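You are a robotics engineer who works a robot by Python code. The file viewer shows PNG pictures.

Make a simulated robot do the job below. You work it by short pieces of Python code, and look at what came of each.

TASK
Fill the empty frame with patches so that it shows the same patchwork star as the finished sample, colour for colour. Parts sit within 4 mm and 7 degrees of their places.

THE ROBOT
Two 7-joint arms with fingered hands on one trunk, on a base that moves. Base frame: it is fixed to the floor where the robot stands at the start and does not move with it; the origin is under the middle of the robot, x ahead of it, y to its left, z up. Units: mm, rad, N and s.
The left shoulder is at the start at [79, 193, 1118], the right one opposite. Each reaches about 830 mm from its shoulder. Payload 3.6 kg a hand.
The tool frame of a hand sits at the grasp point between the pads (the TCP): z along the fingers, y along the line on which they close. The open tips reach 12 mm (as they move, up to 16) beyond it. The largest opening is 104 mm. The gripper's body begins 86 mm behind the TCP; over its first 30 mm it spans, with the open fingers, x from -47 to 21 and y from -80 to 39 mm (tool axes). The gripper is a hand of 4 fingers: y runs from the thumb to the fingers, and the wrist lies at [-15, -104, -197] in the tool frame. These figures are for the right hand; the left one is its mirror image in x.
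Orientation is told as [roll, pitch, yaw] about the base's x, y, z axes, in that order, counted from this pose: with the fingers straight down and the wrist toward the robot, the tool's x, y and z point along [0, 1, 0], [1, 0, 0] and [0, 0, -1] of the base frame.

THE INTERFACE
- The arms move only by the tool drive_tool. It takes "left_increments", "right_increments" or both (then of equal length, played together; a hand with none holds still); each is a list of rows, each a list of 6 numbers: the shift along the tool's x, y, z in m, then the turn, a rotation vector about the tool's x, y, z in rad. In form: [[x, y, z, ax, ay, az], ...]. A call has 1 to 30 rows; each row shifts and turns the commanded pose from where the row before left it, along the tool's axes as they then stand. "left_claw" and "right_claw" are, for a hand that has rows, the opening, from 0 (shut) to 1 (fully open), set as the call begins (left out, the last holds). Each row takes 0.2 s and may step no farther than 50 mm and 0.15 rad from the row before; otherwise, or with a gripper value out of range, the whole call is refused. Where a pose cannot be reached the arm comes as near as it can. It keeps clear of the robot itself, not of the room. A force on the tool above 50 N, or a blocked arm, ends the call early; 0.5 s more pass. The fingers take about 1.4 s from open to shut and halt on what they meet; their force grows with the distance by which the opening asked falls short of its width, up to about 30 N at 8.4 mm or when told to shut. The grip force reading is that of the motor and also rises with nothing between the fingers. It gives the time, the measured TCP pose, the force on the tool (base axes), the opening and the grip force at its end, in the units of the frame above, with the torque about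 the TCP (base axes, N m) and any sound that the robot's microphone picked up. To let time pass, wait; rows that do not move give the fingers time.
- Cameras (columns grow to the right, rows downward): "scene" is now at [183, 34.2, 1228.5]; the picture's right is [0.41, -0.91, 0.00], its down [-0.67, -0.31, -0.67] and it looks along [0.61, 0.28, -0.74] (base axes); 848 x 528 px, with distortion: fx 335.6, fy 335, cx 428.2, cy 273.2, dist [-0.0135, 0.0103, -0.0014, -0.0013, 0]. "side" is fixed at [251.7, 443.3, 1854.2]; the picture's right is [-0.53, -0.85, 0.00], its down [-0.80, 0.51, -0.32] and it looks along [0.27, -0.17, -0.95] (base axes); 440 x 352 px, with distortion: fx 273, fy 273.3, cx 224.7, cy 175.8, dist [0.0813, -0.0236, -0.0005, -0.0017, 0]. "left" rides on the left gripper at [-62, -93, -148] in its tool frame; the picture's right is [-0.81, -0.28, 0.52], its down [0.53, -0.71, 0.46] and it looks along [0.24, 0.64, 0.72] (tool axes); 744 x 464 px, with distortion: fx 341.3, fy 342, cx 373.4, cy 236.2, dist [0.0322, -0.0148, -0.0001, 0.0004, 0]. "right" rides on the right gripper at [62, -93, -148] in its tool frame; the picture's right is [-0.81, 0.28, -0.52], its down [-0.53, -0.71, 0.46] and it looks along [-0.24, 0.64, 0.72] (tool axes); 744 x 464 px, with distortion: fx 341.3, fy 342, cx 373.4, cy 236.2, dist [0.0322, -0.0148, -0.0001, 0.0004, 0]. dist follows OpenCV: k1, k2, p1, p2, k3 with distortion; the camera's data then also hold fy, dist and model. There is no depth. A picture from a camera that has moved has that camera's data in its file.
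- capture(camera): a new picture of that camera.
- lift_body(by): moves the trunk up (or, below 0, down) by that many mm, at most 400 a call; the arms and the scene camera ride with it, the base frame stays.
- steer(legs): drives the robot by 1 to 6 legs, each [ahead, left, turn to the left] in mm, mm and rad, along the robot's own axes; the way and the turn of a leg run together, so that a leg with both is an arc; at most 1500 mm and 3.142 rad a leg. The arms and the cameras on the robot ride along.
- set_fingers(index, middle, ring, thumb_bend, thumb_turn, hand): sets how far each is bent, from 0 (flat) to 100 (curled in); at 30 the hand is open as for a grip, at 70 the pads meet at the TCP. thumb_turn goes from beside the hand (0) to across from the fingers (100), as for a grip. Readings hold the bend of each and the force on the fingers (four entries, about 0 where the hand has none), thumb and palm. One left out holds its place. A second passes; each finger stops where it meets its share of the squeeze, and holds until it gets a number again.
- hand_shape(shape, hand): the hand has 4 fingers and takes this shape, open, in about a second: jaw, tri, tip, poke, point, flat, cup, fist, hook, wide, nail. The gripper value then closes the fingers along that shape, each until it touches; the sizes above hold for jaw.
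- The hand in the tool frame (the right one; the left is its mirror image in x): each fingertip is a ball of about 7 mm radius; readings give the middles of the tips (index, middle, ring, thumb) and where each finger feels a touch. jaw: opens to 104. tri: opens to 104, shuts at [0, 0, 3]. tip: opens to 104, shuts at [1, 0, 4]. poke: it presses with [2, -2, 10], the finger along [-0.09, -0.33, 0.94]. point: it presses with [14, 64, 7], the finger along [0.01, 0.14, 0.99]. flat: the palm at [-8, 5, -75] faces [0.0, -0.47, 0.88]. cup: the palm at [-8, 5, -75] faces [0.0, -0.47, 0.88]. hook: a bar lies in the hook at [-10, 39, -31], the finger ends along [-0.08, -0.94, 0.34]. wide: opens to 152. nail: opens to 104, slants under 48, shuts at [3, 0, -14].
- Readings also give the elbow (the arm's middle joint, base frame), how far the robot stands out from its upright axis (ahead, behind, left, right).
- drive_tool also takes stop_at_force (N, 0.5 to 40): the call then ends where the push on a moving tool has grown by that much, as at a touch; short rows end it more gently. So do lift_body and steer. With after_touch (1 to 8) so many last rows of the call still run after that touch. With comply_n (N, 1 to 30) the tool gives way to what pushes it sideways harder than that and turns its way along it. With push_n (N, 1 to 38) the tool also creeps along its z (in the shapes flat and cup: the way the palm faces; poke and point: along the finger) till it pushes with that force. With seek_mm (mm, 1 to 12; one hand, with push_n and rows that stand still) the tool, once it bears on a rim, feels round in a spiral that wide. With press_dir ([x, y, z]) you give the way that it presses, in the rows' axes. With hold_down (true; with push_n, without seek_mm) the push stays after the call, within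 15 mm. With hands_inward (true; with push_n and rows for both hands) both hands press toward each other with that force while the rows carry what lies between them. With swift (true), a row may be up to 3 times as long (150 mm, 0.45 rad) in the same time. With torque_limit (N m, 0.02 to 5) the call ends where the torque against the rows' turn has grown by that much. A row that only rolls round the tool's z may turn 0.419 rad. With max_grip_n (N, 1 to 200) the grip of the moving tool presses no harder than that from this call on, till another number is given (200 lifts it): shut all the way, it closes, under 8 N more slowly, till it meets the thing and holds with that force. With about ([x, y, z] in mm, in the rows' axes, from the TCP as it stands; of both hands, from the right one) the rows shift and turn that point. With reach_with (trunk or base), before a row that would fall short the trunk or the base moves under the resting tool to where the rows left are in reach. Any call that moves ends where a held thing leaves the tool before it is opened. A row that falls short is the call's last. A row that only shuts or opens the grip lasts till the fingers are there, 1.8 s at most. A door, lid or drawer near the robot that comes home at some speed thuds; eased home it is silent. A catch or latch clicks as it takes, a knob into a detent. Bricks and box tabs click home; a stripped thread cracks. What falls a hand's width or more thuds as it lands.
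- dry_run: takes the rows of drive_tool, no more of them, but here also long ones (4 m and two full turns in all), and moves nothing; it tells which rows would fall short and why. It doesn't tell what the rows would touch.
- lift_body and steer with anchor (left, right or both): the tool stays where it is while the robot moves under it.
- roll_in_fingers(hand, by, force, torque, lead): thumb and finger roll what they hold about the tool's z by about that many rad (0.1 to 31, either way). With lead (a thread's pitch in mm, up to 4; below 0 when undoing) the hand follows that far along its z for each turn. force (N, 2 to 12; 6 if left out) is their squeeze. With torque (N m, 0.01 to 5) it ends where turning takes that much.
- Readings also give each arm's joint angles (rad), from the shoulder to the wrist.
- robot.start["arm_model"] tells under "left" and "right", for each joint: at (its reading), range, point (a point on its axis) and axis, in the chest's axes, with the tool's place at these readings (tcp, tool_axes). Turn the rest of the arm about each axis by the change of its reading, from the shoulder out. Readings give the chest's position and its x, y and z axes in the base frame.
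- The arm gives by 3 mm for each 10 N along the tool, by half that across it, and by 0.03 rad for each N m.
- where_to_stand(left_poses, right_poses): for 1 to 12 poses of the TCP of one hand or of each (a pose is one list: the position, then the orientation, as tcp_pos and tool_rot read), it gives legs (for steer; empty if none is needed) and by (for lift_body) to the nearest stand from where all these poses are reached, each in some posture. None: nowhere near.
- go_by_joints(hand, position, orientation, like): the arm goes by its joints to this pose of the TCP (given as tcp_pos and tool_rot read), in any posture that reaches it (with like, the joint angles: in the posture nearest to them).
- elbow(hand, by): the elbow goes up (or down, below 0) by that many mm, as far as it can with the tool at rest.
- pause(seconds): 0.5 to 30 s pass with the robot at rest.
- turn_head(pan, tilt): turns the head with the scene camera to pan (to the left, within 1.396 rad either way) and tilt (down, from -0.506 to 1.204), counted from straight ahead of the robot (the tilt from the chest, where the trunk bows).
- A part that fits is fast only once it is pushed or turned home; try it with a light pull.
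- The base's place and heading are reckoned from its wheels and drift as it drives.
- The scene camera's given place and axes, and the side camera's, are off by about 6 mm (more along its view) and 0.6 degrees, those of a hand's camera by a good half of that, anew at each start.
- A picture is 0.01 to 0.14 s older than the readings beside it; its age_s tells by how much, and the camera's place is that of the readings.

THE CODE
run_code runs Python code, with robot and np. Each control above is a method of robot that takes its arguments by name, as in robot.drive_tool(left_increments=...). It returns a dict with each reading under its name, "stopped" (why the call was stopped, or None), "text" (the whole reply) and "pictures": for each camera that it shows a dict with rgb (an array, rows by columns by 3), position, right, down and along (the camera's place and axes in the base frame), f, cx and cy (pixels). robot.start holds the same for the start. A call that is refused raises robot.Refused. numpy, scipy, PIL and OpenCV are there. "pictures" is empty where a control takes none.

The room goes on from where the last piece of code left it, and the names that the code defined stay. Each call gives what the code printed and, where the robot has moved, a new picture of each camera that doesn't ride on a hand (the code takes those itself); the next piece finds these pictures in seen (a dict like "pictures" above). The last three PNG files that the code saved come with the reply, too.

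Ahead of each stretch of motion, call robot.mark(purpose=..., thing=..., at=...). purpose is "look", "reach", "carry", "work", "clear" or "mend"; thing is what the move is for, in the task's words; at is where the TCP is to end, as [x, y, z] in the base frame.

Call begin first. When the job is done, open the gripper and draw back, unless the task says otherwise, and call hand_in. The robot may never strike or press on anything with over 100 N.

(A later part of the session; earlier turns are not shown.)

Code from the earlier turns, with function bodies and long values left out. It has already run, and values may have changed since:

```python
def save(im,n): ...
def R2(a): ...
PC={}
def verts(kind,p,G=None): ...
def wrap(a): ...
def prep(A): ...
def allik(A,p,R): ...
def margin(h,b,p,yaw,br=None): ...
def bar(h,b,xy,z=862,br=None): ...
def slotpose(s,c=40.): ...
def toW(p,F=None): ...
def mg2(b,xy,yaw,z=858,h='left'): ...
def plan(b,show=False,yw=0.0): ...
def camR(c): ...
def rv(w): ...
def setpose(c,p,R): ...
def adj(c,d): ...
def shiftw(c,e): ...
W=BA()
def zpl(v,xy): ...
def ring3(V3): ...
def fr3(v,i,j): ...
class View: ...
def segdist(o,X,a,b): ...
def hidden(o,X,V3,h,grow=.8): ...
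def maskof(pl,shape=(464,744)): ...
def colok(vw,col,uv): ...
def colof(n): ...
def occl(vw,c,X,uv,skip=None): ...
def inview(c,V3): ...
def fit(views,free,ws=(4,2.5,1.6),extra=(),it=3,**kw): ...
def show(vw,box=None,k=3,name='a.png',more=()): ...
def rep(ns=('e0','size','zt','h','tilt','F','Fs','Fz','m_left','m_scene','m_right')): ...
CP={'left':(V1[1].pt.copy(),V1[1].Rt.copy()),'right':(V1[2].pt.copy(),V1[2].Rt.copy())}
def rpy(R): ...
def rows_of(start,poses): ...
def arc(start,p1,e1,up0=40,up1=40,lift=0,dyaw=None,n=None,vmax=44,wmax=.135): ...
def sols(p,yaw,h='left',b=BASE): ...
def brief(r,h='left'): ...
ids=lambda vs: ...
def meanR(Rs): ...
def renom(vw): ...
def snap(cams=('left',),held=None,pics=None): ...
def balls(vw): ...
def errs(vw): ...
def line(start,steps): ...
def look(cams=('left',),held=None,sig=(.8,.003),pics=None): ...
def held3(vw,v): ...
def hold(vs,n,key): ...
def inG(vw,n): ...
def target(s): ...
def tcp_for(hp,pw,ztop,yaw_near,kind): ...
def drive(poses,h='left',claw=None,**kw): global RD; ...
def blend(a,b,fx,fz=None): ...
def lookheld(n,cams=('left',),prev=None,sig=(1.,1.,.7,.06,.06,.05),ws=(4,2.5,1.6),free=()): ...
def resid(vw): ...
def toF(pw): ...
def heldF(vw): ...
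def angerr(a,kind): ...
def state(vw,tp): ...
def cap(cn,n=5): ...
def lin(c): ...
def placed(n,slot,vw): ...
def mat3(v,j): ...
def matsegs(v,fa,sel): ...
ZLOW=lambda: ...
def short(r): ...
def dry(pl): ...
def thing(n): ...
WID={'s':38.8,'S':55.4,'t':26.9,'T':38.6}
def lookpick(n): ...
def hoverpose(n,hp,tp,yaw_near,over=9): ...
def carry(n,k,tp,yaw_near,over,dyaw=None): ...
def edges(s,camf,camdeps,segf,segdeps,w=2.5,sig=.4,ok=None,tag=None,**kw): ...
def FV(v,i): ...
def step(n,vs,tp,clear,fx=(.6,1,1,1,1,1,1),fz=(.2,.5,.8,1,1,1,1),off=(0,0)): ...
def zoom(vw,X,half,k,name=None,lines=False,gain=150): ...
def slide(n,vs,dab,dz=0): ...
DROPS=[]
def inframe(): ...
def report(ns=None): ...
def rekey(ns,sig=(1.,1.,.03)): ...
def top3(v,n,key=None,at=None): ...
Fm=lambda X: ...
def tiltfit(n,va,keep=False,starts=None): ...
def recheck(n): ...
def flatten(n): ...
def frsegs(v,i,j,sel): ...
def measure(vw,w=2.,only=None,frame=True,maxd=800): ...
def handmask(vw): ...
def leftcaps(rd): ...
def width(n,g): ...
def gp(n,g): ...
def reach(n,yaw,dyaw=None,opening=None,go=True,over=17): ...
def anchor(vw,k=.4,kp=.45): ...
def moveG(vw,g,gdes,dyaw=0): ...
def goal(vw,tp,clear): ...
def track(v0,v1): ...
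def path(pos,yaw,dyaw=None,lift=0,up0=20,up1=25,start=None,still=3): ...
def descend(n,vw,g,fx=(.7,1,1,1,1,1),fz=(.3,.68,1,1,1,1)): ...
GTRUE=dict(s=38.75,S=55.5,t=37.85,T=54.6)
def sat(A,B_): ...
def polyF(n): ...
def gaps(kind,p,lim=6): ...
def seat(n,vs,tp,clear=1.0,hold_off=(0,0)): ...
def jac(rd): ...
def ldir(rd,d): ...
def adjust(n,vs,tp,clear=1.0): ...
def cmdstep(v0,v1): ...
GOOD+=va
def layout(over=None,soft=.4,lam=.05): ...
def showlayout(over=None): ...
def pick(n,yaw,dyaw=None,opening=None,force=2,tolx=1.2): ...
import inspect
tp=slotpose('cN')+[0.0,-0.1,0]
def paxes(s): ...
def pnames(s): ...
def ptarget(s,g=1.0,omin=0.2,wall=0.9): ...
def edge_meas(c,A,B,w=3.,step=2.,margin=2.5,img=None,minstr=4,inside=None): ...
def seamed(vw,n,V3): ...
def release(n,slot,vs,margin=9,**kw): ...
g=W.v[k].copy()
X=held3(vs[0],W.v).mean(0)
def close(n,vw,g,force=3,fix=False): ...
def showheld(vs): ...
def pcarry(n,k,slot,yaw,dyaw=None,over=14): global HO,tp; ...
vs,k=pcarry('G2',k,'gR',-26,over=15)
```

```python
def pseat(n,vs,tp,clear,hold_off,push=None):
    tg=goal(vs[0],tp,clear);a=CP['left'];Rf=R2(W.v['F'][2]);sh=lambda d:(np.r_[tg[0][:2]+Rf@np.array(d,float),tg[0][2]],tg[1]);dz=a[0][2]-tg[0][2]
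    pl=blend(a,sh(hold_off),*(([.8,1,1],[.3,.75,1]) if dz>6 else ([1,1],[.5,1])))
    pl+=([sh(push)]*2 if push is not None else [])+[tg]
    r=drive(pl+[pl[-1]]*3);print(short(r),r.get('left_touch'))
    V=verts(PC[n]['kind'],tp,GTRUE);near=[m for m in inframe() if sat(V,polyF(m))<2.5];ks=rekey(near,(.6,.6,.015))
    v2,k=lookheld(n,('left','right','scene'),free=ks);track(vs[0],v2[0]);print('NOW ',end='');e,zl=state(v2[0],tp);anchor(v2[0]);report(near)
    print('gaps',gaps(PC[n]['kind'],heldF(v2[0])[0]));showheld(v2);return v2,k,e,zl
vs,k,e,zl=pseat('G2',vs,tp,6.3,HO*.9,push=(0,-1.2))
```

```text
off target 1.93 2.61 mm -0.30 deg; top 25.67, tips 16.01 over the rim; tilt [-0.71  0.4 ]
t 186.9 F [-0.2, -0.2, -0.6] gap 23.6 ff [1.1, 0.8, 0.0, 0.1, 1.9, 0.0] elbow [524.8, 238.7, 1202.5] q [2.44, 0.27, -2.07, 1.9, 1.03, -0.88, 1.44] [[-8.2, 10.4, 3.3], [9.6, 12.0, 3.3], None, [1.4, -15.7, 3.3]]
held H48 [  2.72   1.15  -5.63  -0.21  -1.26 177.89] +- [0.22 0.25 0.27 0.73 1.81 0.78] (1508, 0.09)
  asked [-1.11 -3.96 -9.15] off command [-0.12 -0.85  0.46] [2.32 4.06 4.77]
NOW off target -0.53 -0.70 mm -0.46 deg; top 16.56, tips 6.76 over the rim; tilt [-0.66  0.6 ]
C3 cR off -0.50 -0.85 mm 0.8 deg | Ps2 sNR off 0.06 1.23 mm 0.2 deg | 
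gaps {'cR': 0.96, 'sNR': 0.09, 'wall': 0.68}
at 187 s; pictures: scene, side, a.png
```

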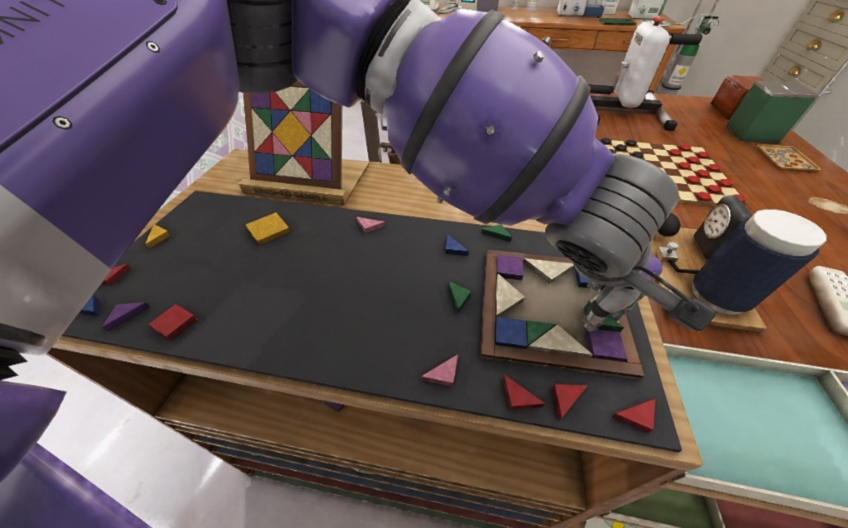

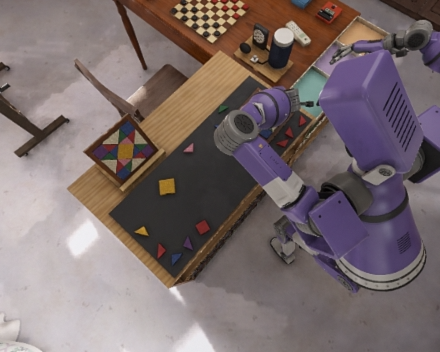

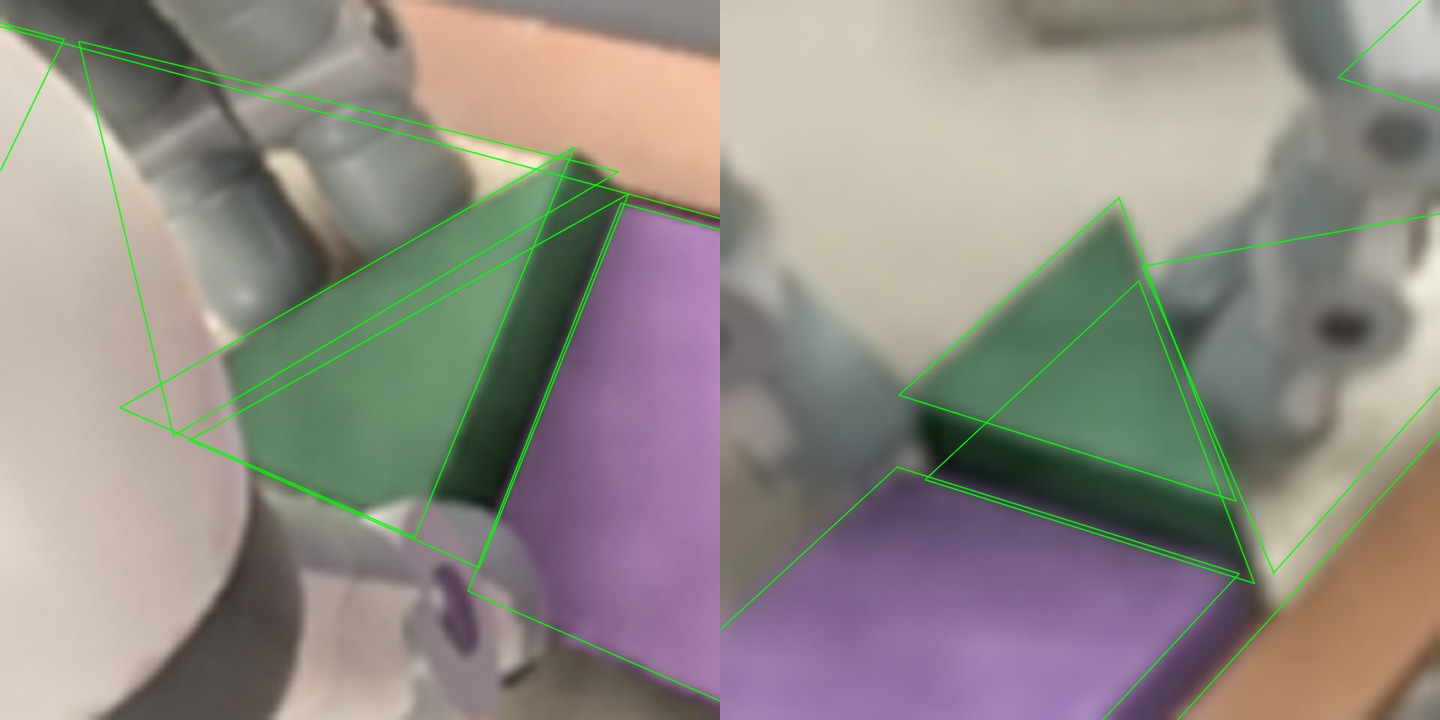

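```python
va=release('G2','gR',vs)
```

```text
t 189.2 F [0.2, 0.2, 0.1] gap 35.0 ff [0.0, 0.1, 0.0, 0.0, 0.0, 0.0] elbow [520.9, 238.6, 1220.1] q [2.5, 0.27, -2.05, 1.91, 1.1, -0.88, 1.4]
(1716, 0.089)
drop moved it [0.47 0.44] hand axes [0.04 0.65] 0.8 deg sd [0.07 0.12 0.23]
C3 cR off 0.03 -0.71 mm 0.1 deg | Ps2 sNR off -0.22 1.24 mm 0.1 deg | G2 gR off -0.46 -0.46 mm 0.3 deg |
at 189 s; pictures: scene, side, a.png
```

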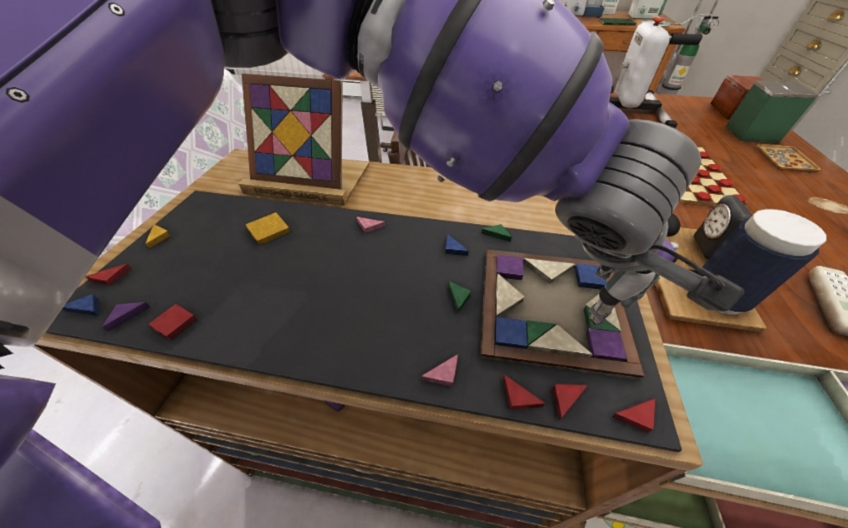

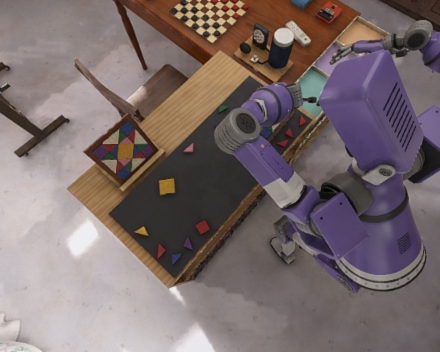

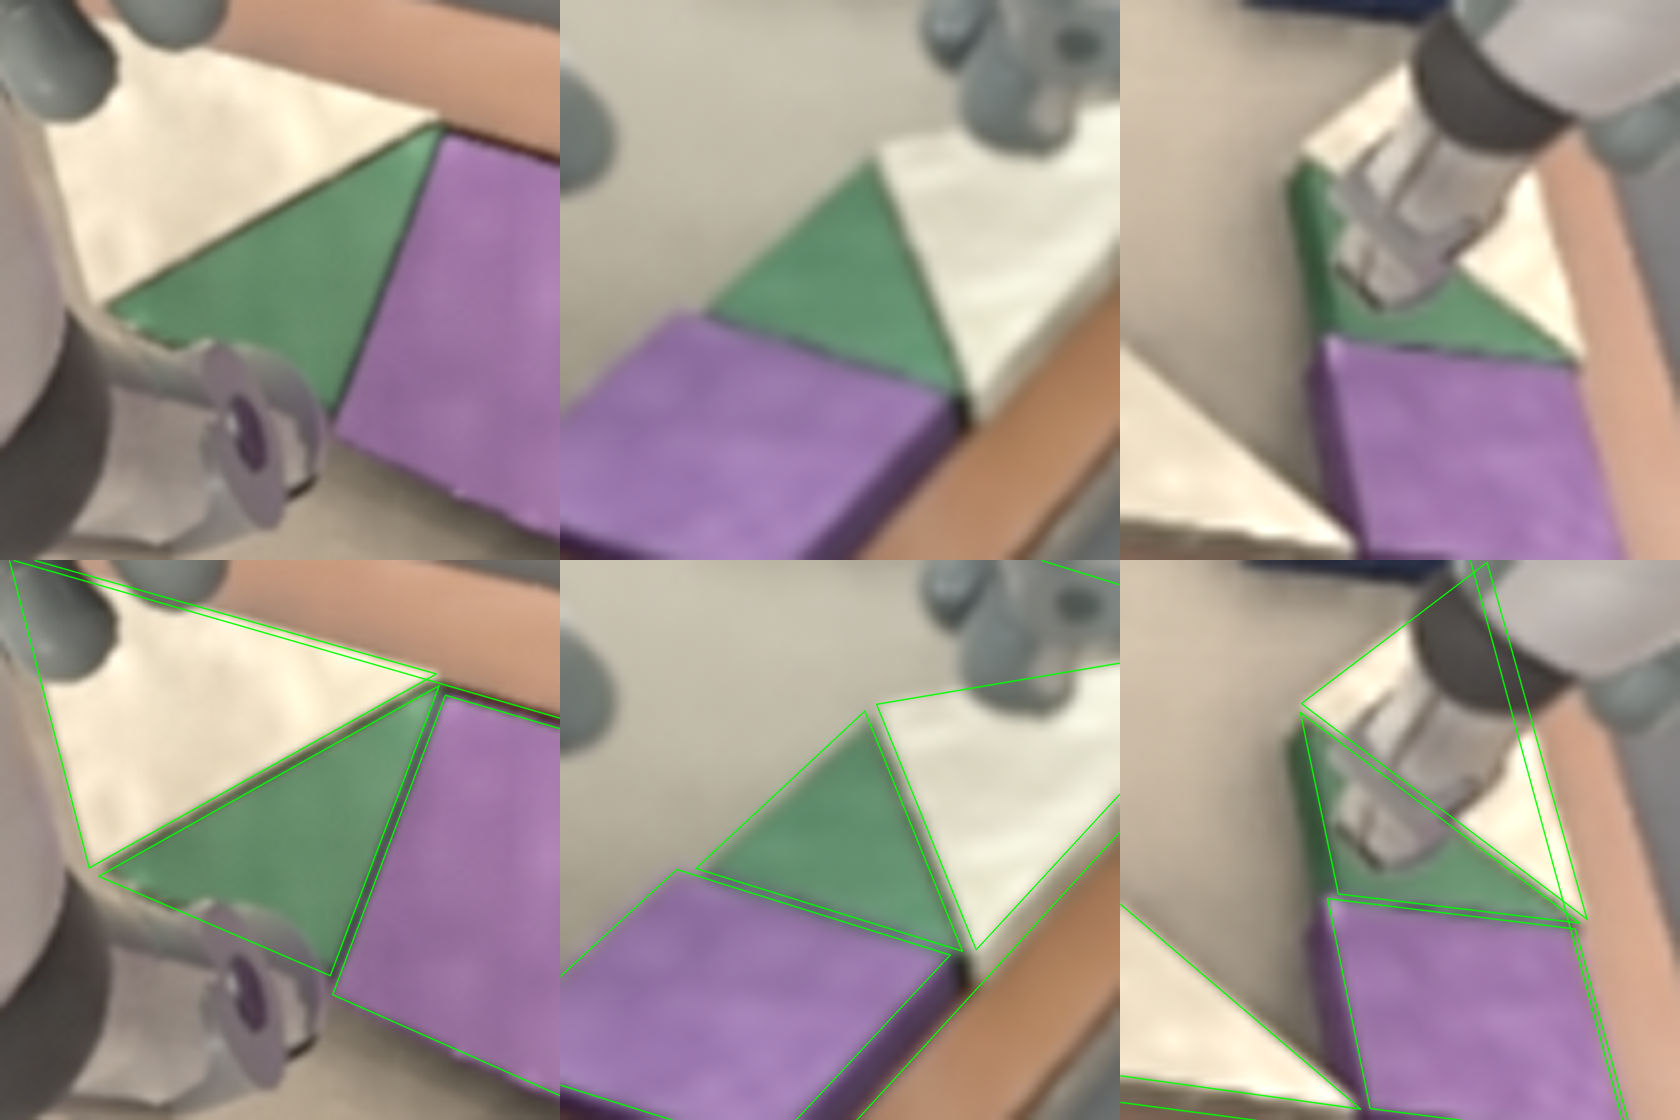

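```python
vs,k=pick('G3',np.radians(2))
```

```text
13 every row is in reach
t 191.9 F [-0.2, -0.5, 0.3] gap 32.6 ff [0.1, 0.0, 0.0, 0.1, 0.0, 0.1] elbow [504.0, 306.6, 1190.0] q [2.43, 0.49, -2.17, 1.56, 1.18, -0.83, 1.29] [[-7.3, 22.9, 3.7], [8.4, 24.1, 3.7], [25.9, -6.8, -56.1], [1.4, -25.0, 3.5]]
G3 in hand axes [ -3.12   0.14 -24.47] turn -0.1 (440, 0.238) sd [0.04 0.02 0.08]
true-cmd [1.99 0.25 0.68] [ 2.09 -2.59 -1.46] | true-read [ 0.2  -0.75  0.43] [ 1.09 -1.59  1.54] | true-cam [-0.63 -1.46 -0.05] [1.62 1.5  3.59]
t 193.2 F [-0.1, 0.1, -0.4] gap 32.6 ff [0.0, 0.1, 0.0, 0.1, 0.0, 0.0] elbow [509.0, 303.2, 1176.6] q [2.39, 0.49, -2.17, 1.55, 1.14, -0.82, 1.32]
G3 in hand axes [-2.63  0.31 -6.34] turn -0.1 (458, 0.243) sd [0.04 0.02 0.08]
  asked [ -0.98   0.04 -17.3 ] off command [ 1.62 -0.1  -0.46] [ 1.59 -1.16 -1.02]
  miss [-1.64  0.11  0.46]
t 194.3 F [0.7, 0.0, -0.5] gap 16.4 ff [0.8, 1.2, 0.0, 0.0, 2.2, 0.1] elbow [508.1, 304.1, 1178.6] q [2.39, 0.49, -2.17, 1.55, 1.14, -0.82, 1.32] [[-9.8, 13.7, 4.0], [8.0, 15.6, 3.9], [25.0, -7.5, -56.6], [-0.6, -19.3, 3.2]] [[-4.2, 10.3, 4.6], [4.4, 10.3, 4.0], None, [-0.2, -13.0, 2.9]]
held H49 [-3.08  0.34 -6.31  0.03 -0.01 -0.06] +- [0.2  0.13 0.24 0.42 0.44 0.49] (436, 0.272)
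at 194 s; pictures: scene, side, b.png
```

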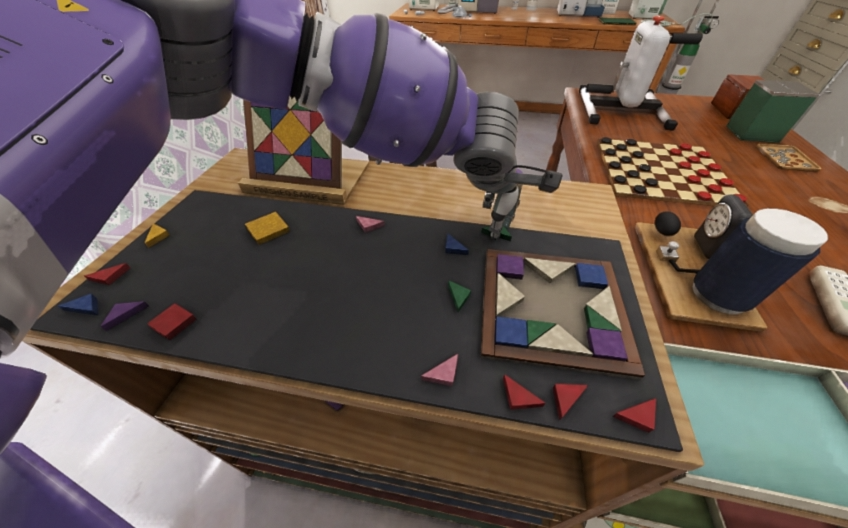

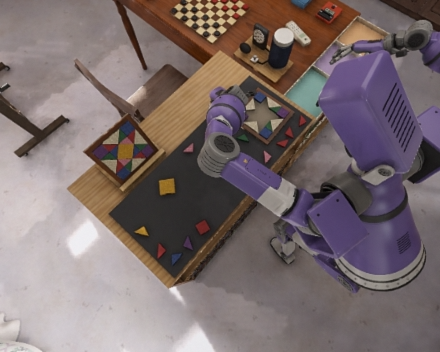

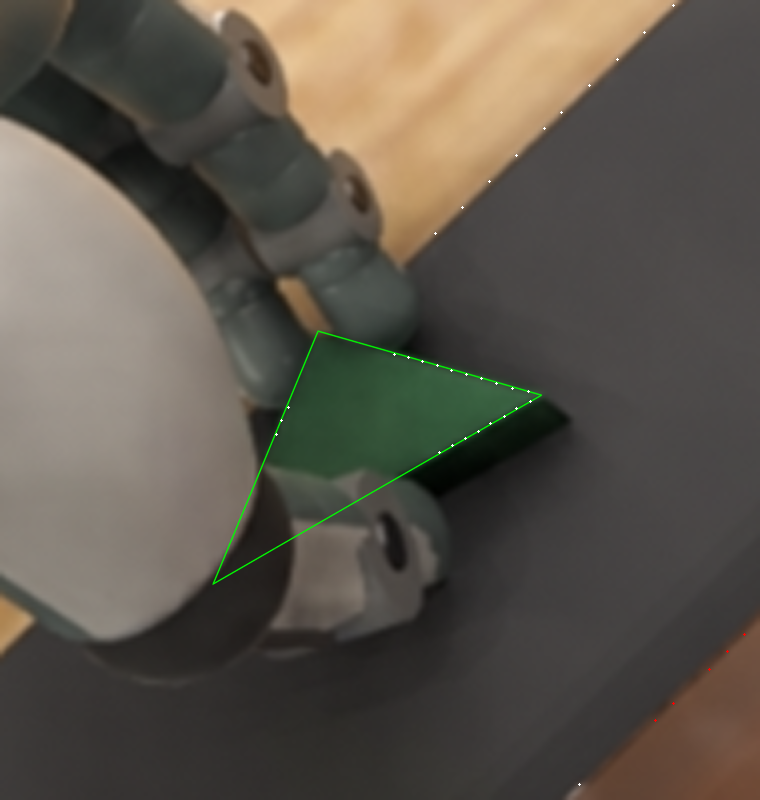

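```python
vs,k=pcarry('G3',k,'gL',-26,over=14)
```

```text
gL out 0.6 side -0.9 {'cL': 1.04, 'sFL': 1.08, 'wall': 0.88}
12 every row is in reach
t 196.9 F [0.0, -0.2, 0.2] gap 18.2 ff [1.0, 0.9, 0.0, 0.0, 2.1, 0.0] elbow [480.6, 338.5, 1192.3] q [2.49, 0.62, -2.13, 1.98, 1.09, -0.74, 1.12] [[-5.5, 9.6, 5.1], [4.1, 11.2, 4.0], None, [-1.0, -13.1, 3.4]]
held H50 [-2.39  0.05 -5.82 -1.13  1.32  1.68] +- [0.22 0.15 0.21 0.61 1.06 0.64] (2187, 0.104)
off target -2.88 -3.37 mm 1.64 deg; top 22.04, tips 12.42 over the rim; tilt [ 1.87 -0.05]
at 197 s; pictures: scene, side, b.png, a.png
```

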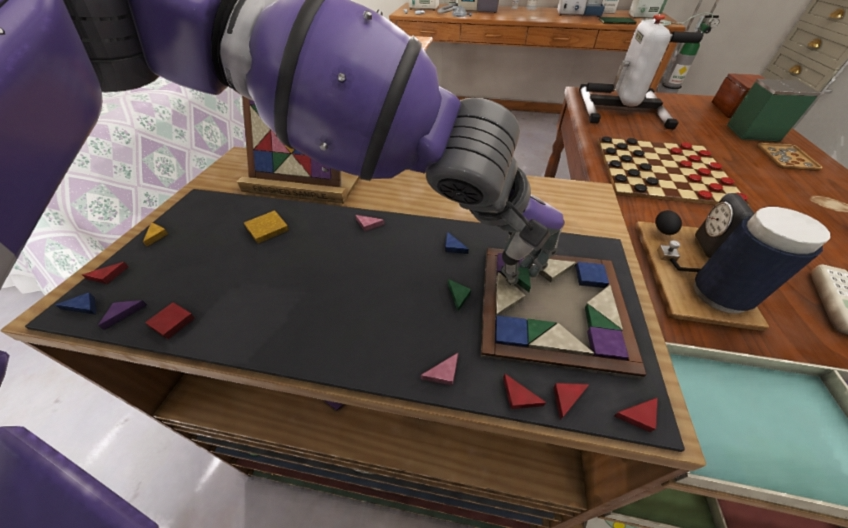

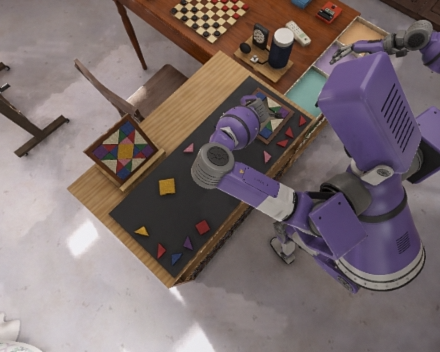

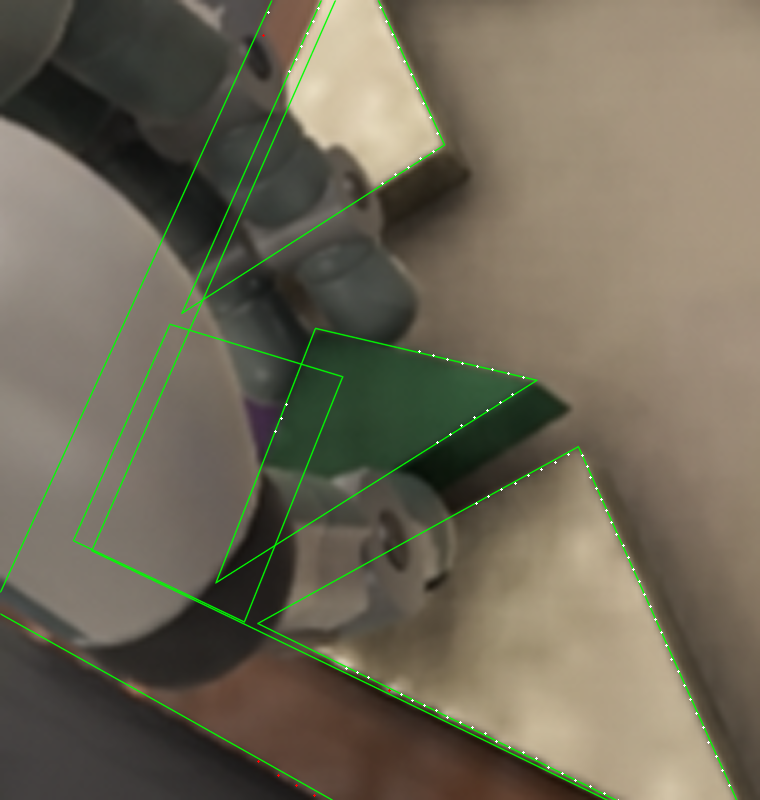

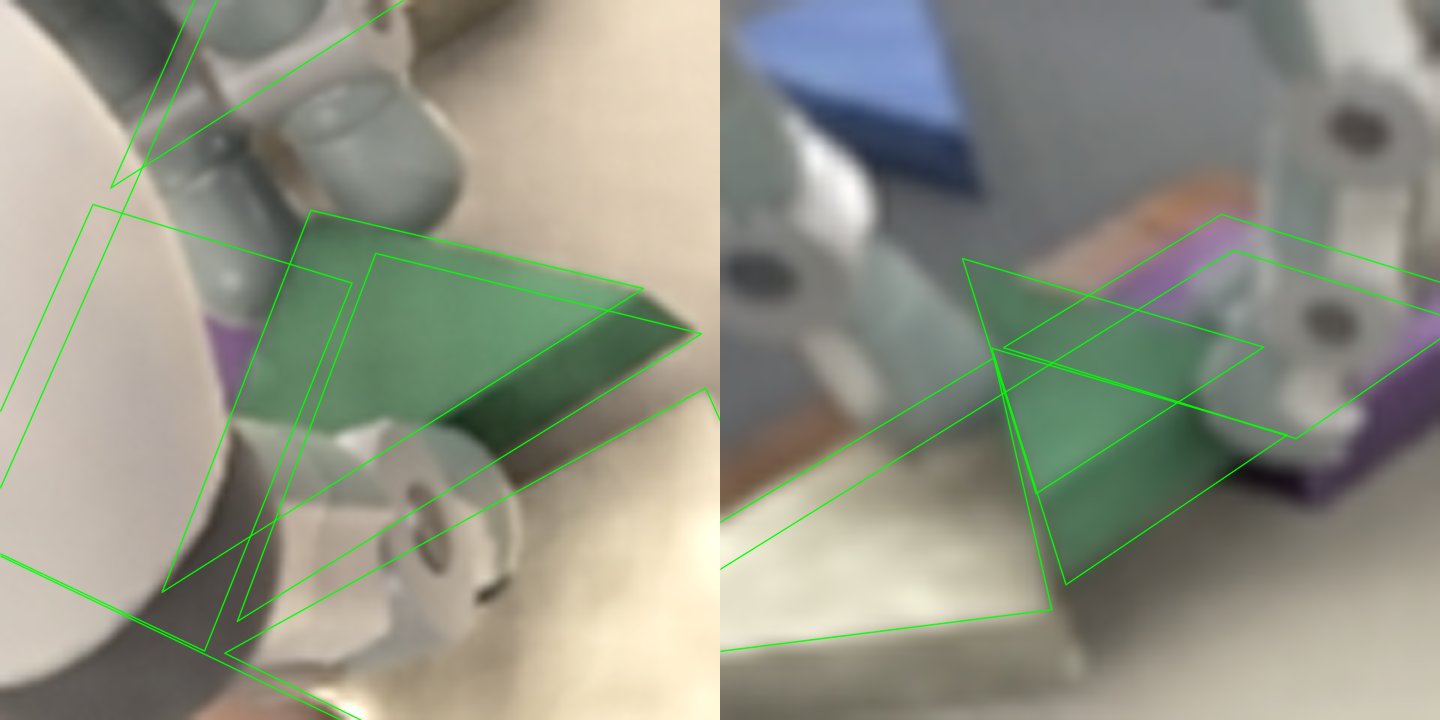

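```python
def resF(vs):
    for vw in vs:
        for deps,fn in vw.blocks:
            if fn.tag[0] in 'FM':
                r=fn(W.v)*(.4 if fn.tag[1]=='Fo' else .7 if fn.tag[0]=='F' else .6);I=fn.M[:,0]
                print(vw.cn,fn.tag,[(int(i),int((I==i).sum()),round(float(np.median(r[I==i])),2)) for i in np.unique(I)])
resF(vs)
keep={q:W.v[q].copy() for q in W.v};pr=W.pr.get('F');print(pr)
W.pr['F']=(W.v['F'].copy(),np.array([3,3,.02]))
print(fit(vs,ids(vs)+['F'],ws=(4,2.5,1.6)));print(W.v['F']-keep['F'],W.sd['F'])
resF(vs)
for q in keep: W.v[q][:]=keep[q]
W.pr['F']=pr
show(vs[0],(0,0,744,464),2,'b.png')
```

```text
left ('M', 'm') [(0, 10, -0.2), (1, 10, -0.03), (2, 8, 0.0), (3, 6, -0.07), (4, 5, -0.01), (5, 4, 0.29), (6, 5, 0.1), (7, 1, 0.05), (11, 5, 0.08), (12, 5, 0.07)]
left ('F', 'Fo') [(0, 1, -0.94), (1, 19, -1.39), (2, 4, -0.32), (3, 18, -0.06), (4, 23, 0.2), (5, 18, 0.56), (6, 23, -0.15), (7, 16, 0.01), (8, 11, 0.11), (9, 11, 0.19), (10, 3, 0.33)]
right ('M', 'm') [(0, 5, 0.04), (1, 6, -0.05), (2, 6, -0.16), (3, 6, 0.07), (4, 5, 0.03), (5, 4, 0.07), (6, 3, 0.03), (7, 3, 0.05), (8, 2, 0.06), (9, 2, 0.02), (10, 3, -0.03), (11, 3, -0.07), (12, 3, -0.1), (13, 3, -0.09), (14, 2, -0.02)]
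right ('F', 'Fo') [(0, 3, -0.22), (1, 7, -0.1), (2, 10, -0.05), (3, 10, -0.08), (4, 10, -0.05), (5, 10, 0.0), (6, 9, -0.37), (7, 7, -0.04), (8, 7, -0.29), (9, 3, -0.2)]
right ('F', 'Fi') [(3, 5, -0.28), (4, 8, -0.78), (5, 7, -0.13), (6, 5, -0.14), (8, 3, -0.17)]
scene ('M', 'm') [(0, 2, -0.0), (1, 3, -0.07), (2, 2, -0.02), (3, 3, 0.01), (4, 5, -0.03), (5, 4, 0.07), (6, 4, 0.05), (7, 4, -0.05), (8, 3, -0.21), (9, 3, -0.23), (10, 3, -0.0), (11, 4, 0.07), (12, 4, 0.06), (13, 4, 0.07), (14, 5, 0.2), (15, 5, 0.11), (16, 5, 0.18), (17, 5, 0.06), (18, 5, 0.19), (19, 5, 0.1), (20, 6, 0.06), (21, 5, -0.1), (22, 4, -0.08), (23, 4, -0.05), (24, 3, 0.02), (25, 3, 0.03), (26, 2, 0.1), (27, 2, 0.09), (28, 3, -0.07), (29, 2, 0.06), (37, 1, -0.17), (41, 1, 0.19), (42, 2, -0.04)]
scene ('F', 'Fo') [(0, 7, -0.05), (1, 6, -0.0), (2, 5, 0.08), (3, 6, -0.03), (4, 2, -0.01), (5, 1, -0.16)]
scene ('F', 'Fi') [(0, 4, -0.22), (1, 7, -0.37), (2, 6, -0.03)]
(array([688.85, -13.5 ,   0.33]), array([10. , 10. ,  0.2]))
(2176, 0.109)
[0.08 0.24 0.  ] [0.03 0.04 0.  ]
left ('M', 'm') [(0, 10, -0.07), (1, 10, 0.09), (2, 8, 0.08), (3, 6, 0.02), (4, 5, 0.08), (5, 4, 0.34), (6, 5, 0.02), (7, 1, -0.05), (11, 5, 0.07), (12, 5, 0.07)]
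left ('F', 'Fo') [(0, 1, -0.37), (1, 19, -0.88), (2, 4, -0.03), (3, 18, 0.06), (4, 23, 0.02), (5, 18, 0.1), (6, 23, -0.17), (7, 16, -0.17), (8, 11, -0.17), (9, 11, 0.35), (10, 2, 0.46)]
right ('M', 'm') [(0, 5, 0.05), (1, 6, -0.03), (2, 6, -0.12), (3, 6, 0.02), (4, 5, 0.01), (5, 4, 0.05), (6, 3, 0.02), (7, 3, 0.03), (8, 2, 0.07), (9, 2, 0.03), (10, 3, -0.05), (11, 3, -0.1), (12, 3, -0.12), (13, 3, -0.09), (14, 2, -0.03)]
right ('F', 'Fo') [(0, 3, -0.03), (1, 8, 0.01), (2, 10, -0.05), (3, 10, -0.09), (4, 10, -0.16), (5, 10, -0.24), (6, 8, -0.46), (7, 7, 0.06), (8, 7, -0.27), (9, 3, -0.22)]
right ('F', 'Fi') [(3, 5, -0.28), (4, 6, -0.88), (5, 6, -0.34), (6, 5, -0.21)]
scene ('M', 'm') [(0, 2, -0.01), (1, 3, -0.08), (2, 2, -0.02), (3, 3, -0.01), (4, 5, -0.03), (5, 4, 0.07), (6, 4, 0.04), (7, 4, -0.05), (8, 3, -0.21), (9, 3, -0.23), (10, 3, -0.0), (11, 4, 0.06), (12, 4, 0.07), (13, 4, 0.07), (14, 5, 0.21), (15, 5, 0.12), (16, 5, 0.19), (17, 5, 0.07), (18, 5, 0.2), (19, 5, 0.1), (20, 6, 0.08), (21, 5, -0.08), (22, 4, -0.06), (23, 4, -0.03), (24, 3, 0.03), (25, 3, 0.05), (26, 2, 0.12), (27, 2, 0.1), (28, 3, -0.08), (29, 2, 0.06), (37, 1, -0.17), (41, 1, 0.19), (42, 2, -0.04)]
scene ('F', 'Fo') [(0, 7, -0.07), (1, 6, -0.1), (2, 5, -0.11), (3, 6, 0.11), (4, 1, 0.05), (5, 1, -0.14)]
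scene ('F', 'Fi') [(0, 4, -0.25), (1, 5, -0.48), (2, 5, -0.22)]
at 197 s; pictures: b.png
```

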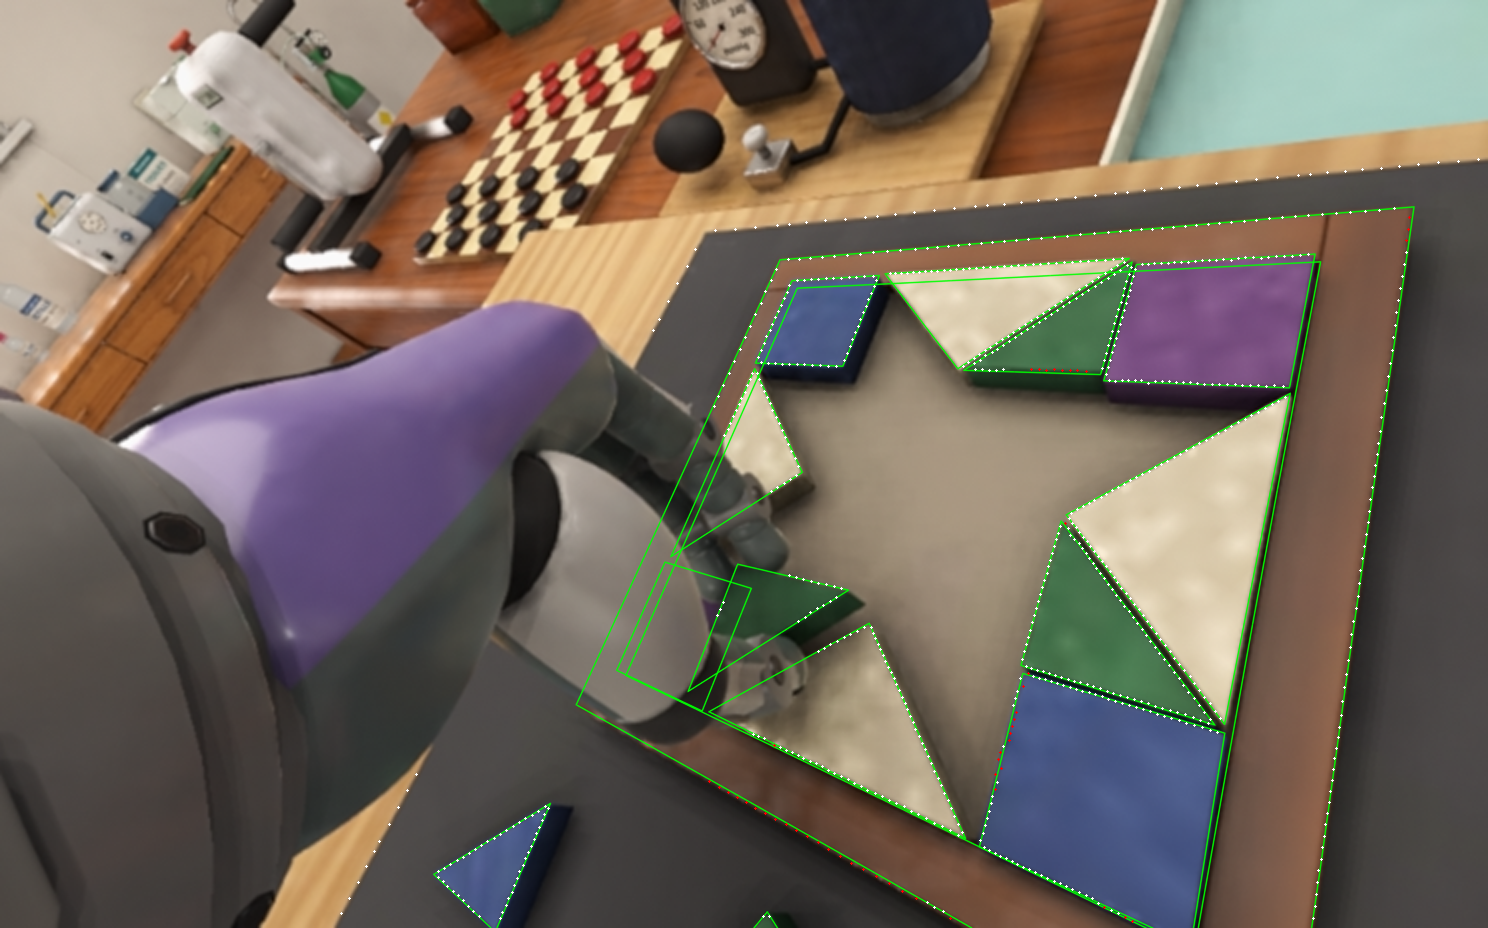

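```python
fit(vs,ids(vs)+[k],ws=(2,1.6))
vs,k,e,zl=pseat('G3',vs,tp,6.4,HO*.9)
```

```text
off target -2.88 -3.37 mm 1.63 deg; top 22.04, tips 12.42 over the rim; tilt [ 1.87 -0.04]
t 198.4 F [-0.6, -0.7, -0.6] gap 16.5 ff [0.9, 1.2, 0.0, 0.1, 1.8, 0.0] elbow [481.6, 342.2, 1192.2] q [2.48, 0.63, -2.14, 1.97, 1.09, -0.71, 1.07] [[-5.3, 10.8, 4.7], [4.3, 10.9, 4.0], None, [0.4, -13.0, 3.8]]
held H51 [-2.54  0.31 -5.87 -0.9   0.47  0.4 ] +- [0.15 0.15 0.18 0.56 1.06 0.45] (2181, 0.106)
  asked [ 0.58  4.47 -6.89] off command [-0.56  0.07  0.68] [-0.99  0.49 -1.85]
NOW off target -0.42 0.54 mm -1.32 deg; top 16.65, tips 7.08 over the rim; tilt [1.1  0.32]
C4 cL off 0.09 0.26 mm -0.1 deg | Ps1 sFL off 0.57 0.64 mm 0.1 deg | 
gaps {'cL': 0.24, 'sFL': 0.84, 'wall': 0.64}
at 198 s; pictures: scene, side, a.png
```

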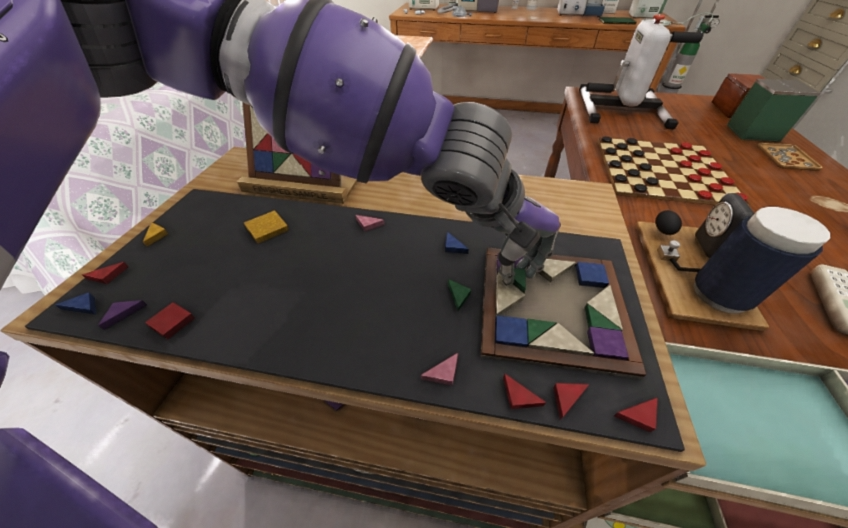

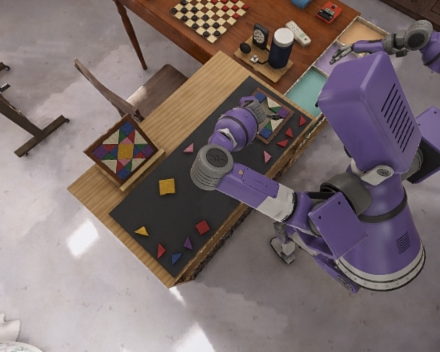

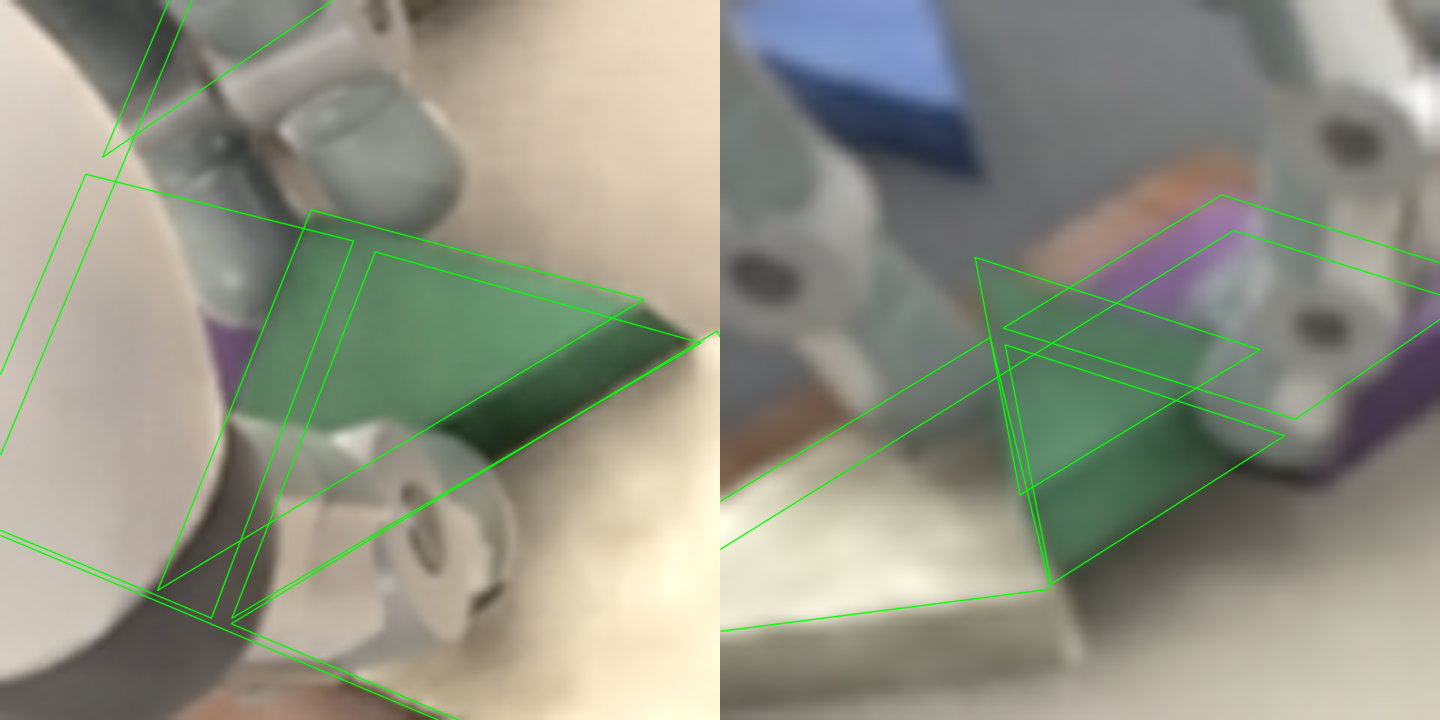

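```python
va=release('G3','gL',vs)
```

```text
t 200.9 F [-0.5, 0.2, 0.3] gap 27.9 ff [0.0, 0.0, 0.1, 0.0, 0.1, 0.1] elbow [475.0, 342.1, 1209.8] q [2.52, 0.64, -2.13, 1.97, 1.17, -0.72, 1.03]
(2237, 0.098)
drop moved it [ 0.81 -3.15] hand axes [ 2.84 -1.57] 1.3 deg sd [0.09 0.08 0.29]
C4 cL off -0.11 0.38 mm -0.0 deg | Ps1 sFL off 1.31 0.71 mm -0.0 deg | G3 gL off 1.29 -2.00 mm 0.0 deg |
at 201 s; pictures: scene, side, a.png
```

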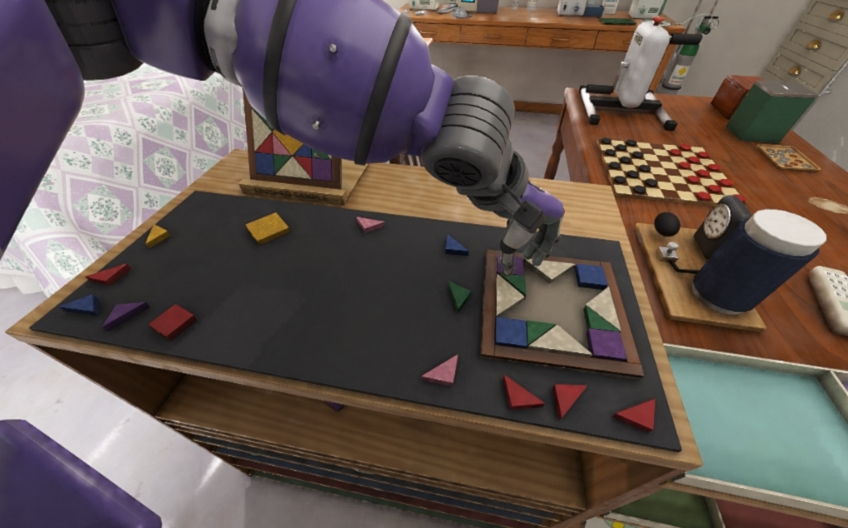

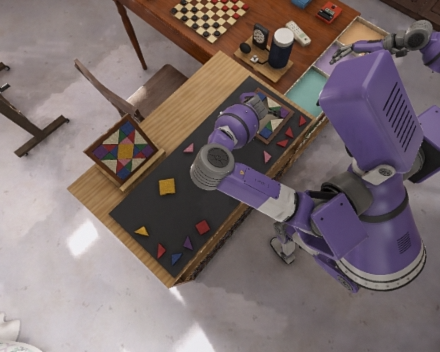

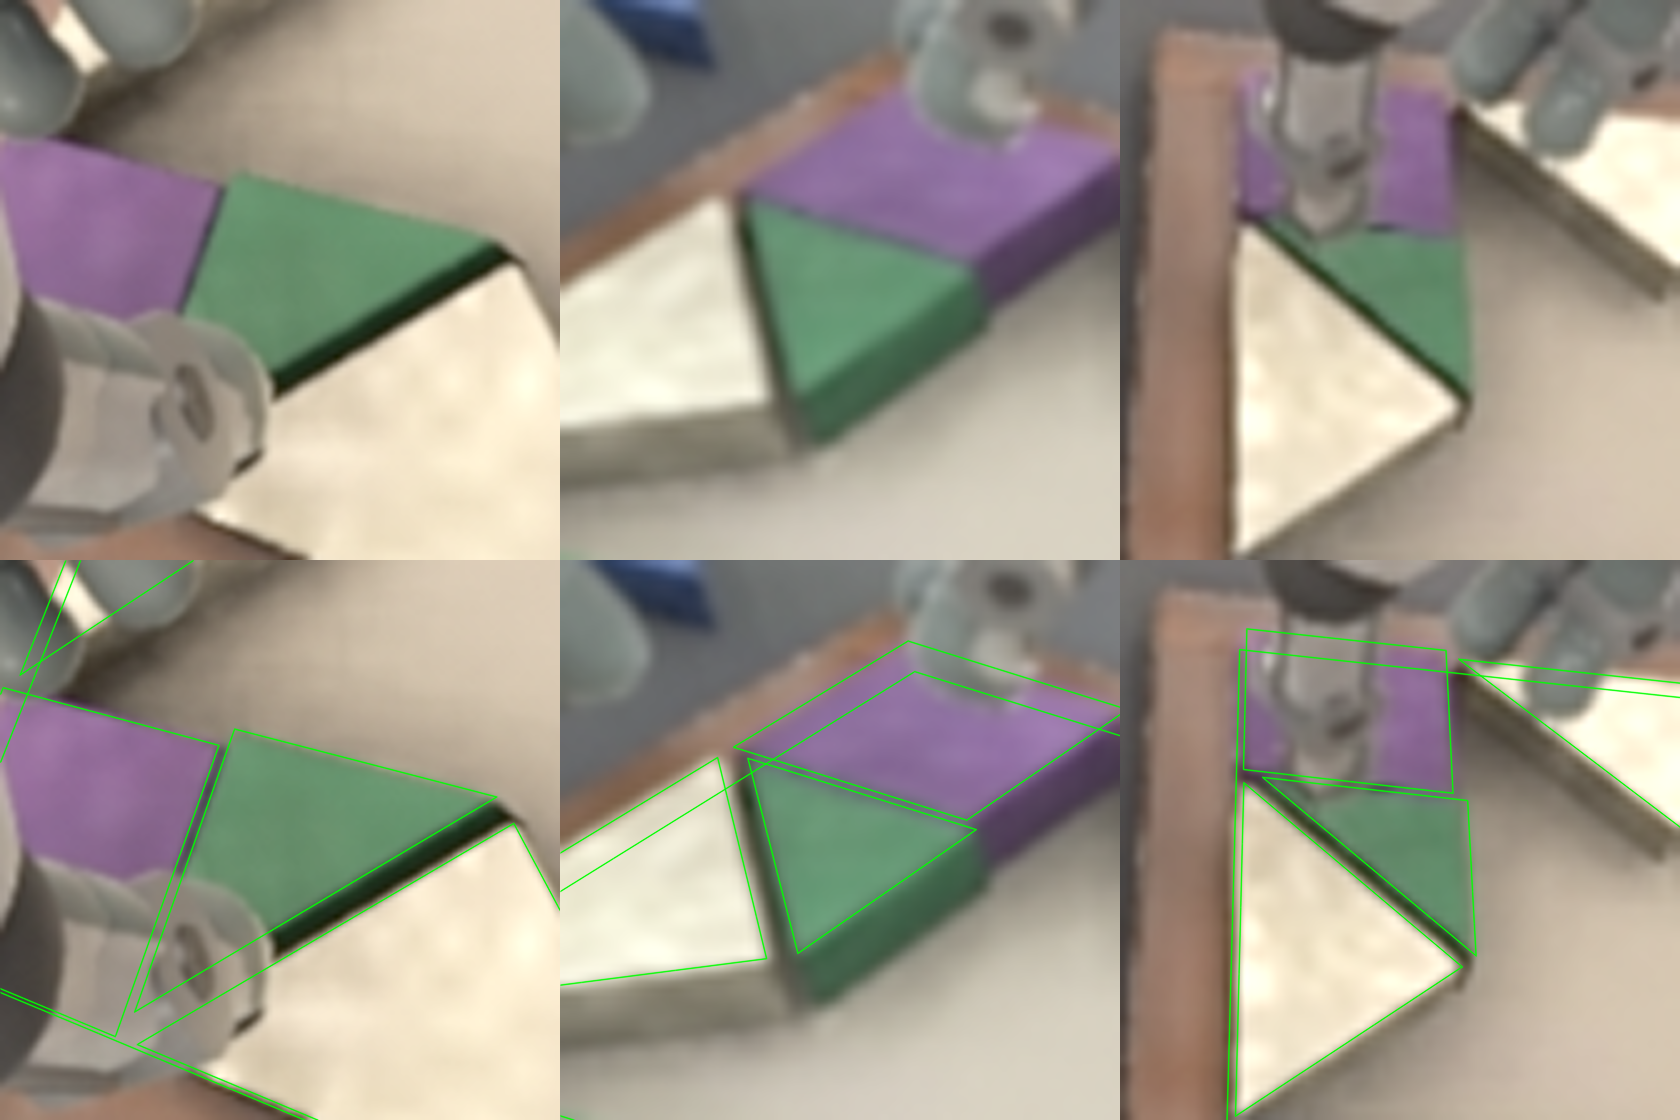

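```python
print(W.v['Fs'],toF(W.v['G4']),verts('t',toF(W.v['G4']),GTRUE))
p=toF(W.v['G4']);yaw=p[2];u=np.array([np.cos(yaw),np.sin(yaw)]);w=np.array([-u[1],u[0]])
tcp=p[:2]+u*1.0
for y in (24,22):
    for x in (-9,9): print(y,x,tcp+u*y+w*x-[0,7.5])
print(Fm(fr3(W.v,1,0)))
W.v[PC['Ps1']['key']][:]=toW(slotpose('sFL')+[.75,.7,0],W.v['F'])
```

```text
[80.69 96.42 80.57 96.06] [ -2.77 132.73  -1.19] [[  3.88 116.18]
 [ 18.73 150.99]
 [-30.93 131.03]]
24 -9 [-1.8  98.68]
24 9 [ 14.9  105.39]
22 -9 [ -2.55 100.53]
22 9 [ 14.16 107.25]
[[ 96.42  96.06  -0.  ]
 [-96.42  96.06  -0.  ]
 [-96.42 -96.06  -0.  ]
 [ 96.42 -96.06  -0.  ]]
at 201 s; pictures: none, as the robot has not moved
```

```python
GPZ=-7.0
vs,k=pick('G4',np.radians(-49),opening=31)
```

```text
10 every row is in reach
t 203.1 F [0.1, -0.3, -0.6] gap 27.9 ff [0.1, 0.0, 0.1, 0.1, 0.0, 0.1] elbow [408.2, 417.7, 1162.6] q [2.45, 0.97, -2.11, 2.08, 1.46, -0.61, 0.22] [[-8.9, 22.9, 4.7], [8.3, 22.8, 5.1], [25.0, -7.7, -55.7], [-0.2, -23.1, 2.8]]
G4 in hand axes [ -0.72  -0.82 -22.79] turn -0.3 (815, 0.169) sd [0.03 0.03 0.06]
true-cmd [ 0.42  0.75 -1.21] [-2.84 -6.1   4.61] | true-read [-0.89 -0.15 -0.51] [ 1.16 -1.1   4.17] | true-cam [-0.48 -0.02 -0.17] [1.47 1.96 5.77]
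t 204.3 F [-1.2, 0.2, 0.0] gap 27.9 ff [0.1, 0.0, 0.0, 0.0, 0.1, 0.0] elbow [417.2, 417.7, 1157.7] q [2.4, 0.96, -2.12, 2.08, 1.4, -0.58, 0.25]
G4 in hand axes [-1.59  0.67 -6.14] turn -0.1 (818, 0.192) sd [0.03 0.03 0.05]
  asked [ -0.33  -0.6  -16.46] off command [ 0.01 -0.73 -0.84] [-1.83 -4.29 -3.06]
  miss [-0.6   0.47  0.86]
t 205.4 F [0.1, 0.3, -0.3] gap 17.8 ff [1.1, 1.0, 0.0, 0.0, 1.7, 0.0] elbow [417.2, 417.7, 1157.7] q [2.41, 0.96, -2.12, 2.08, 1.4, -0.58, 0.25] [[-9.6, 16.5, 3.4], [7.7, 15.6, 4.4], [25.1, -7.2, -57.6], [-0.2, -17.2, 2.7]] [[-4.5, 13.2, 4.0], [5.3, 12.0, 4.5], None, [0.5, -10.1, 3.4]]
held H52 [ 0.08  0.4  -6.12 -0.02  0.12 -1.16] +- [0.21 0.14 0.24 0.43 0.45 0.5 ] (806, 0.2)
at 205 s; pictures: scene, side, b.png
```

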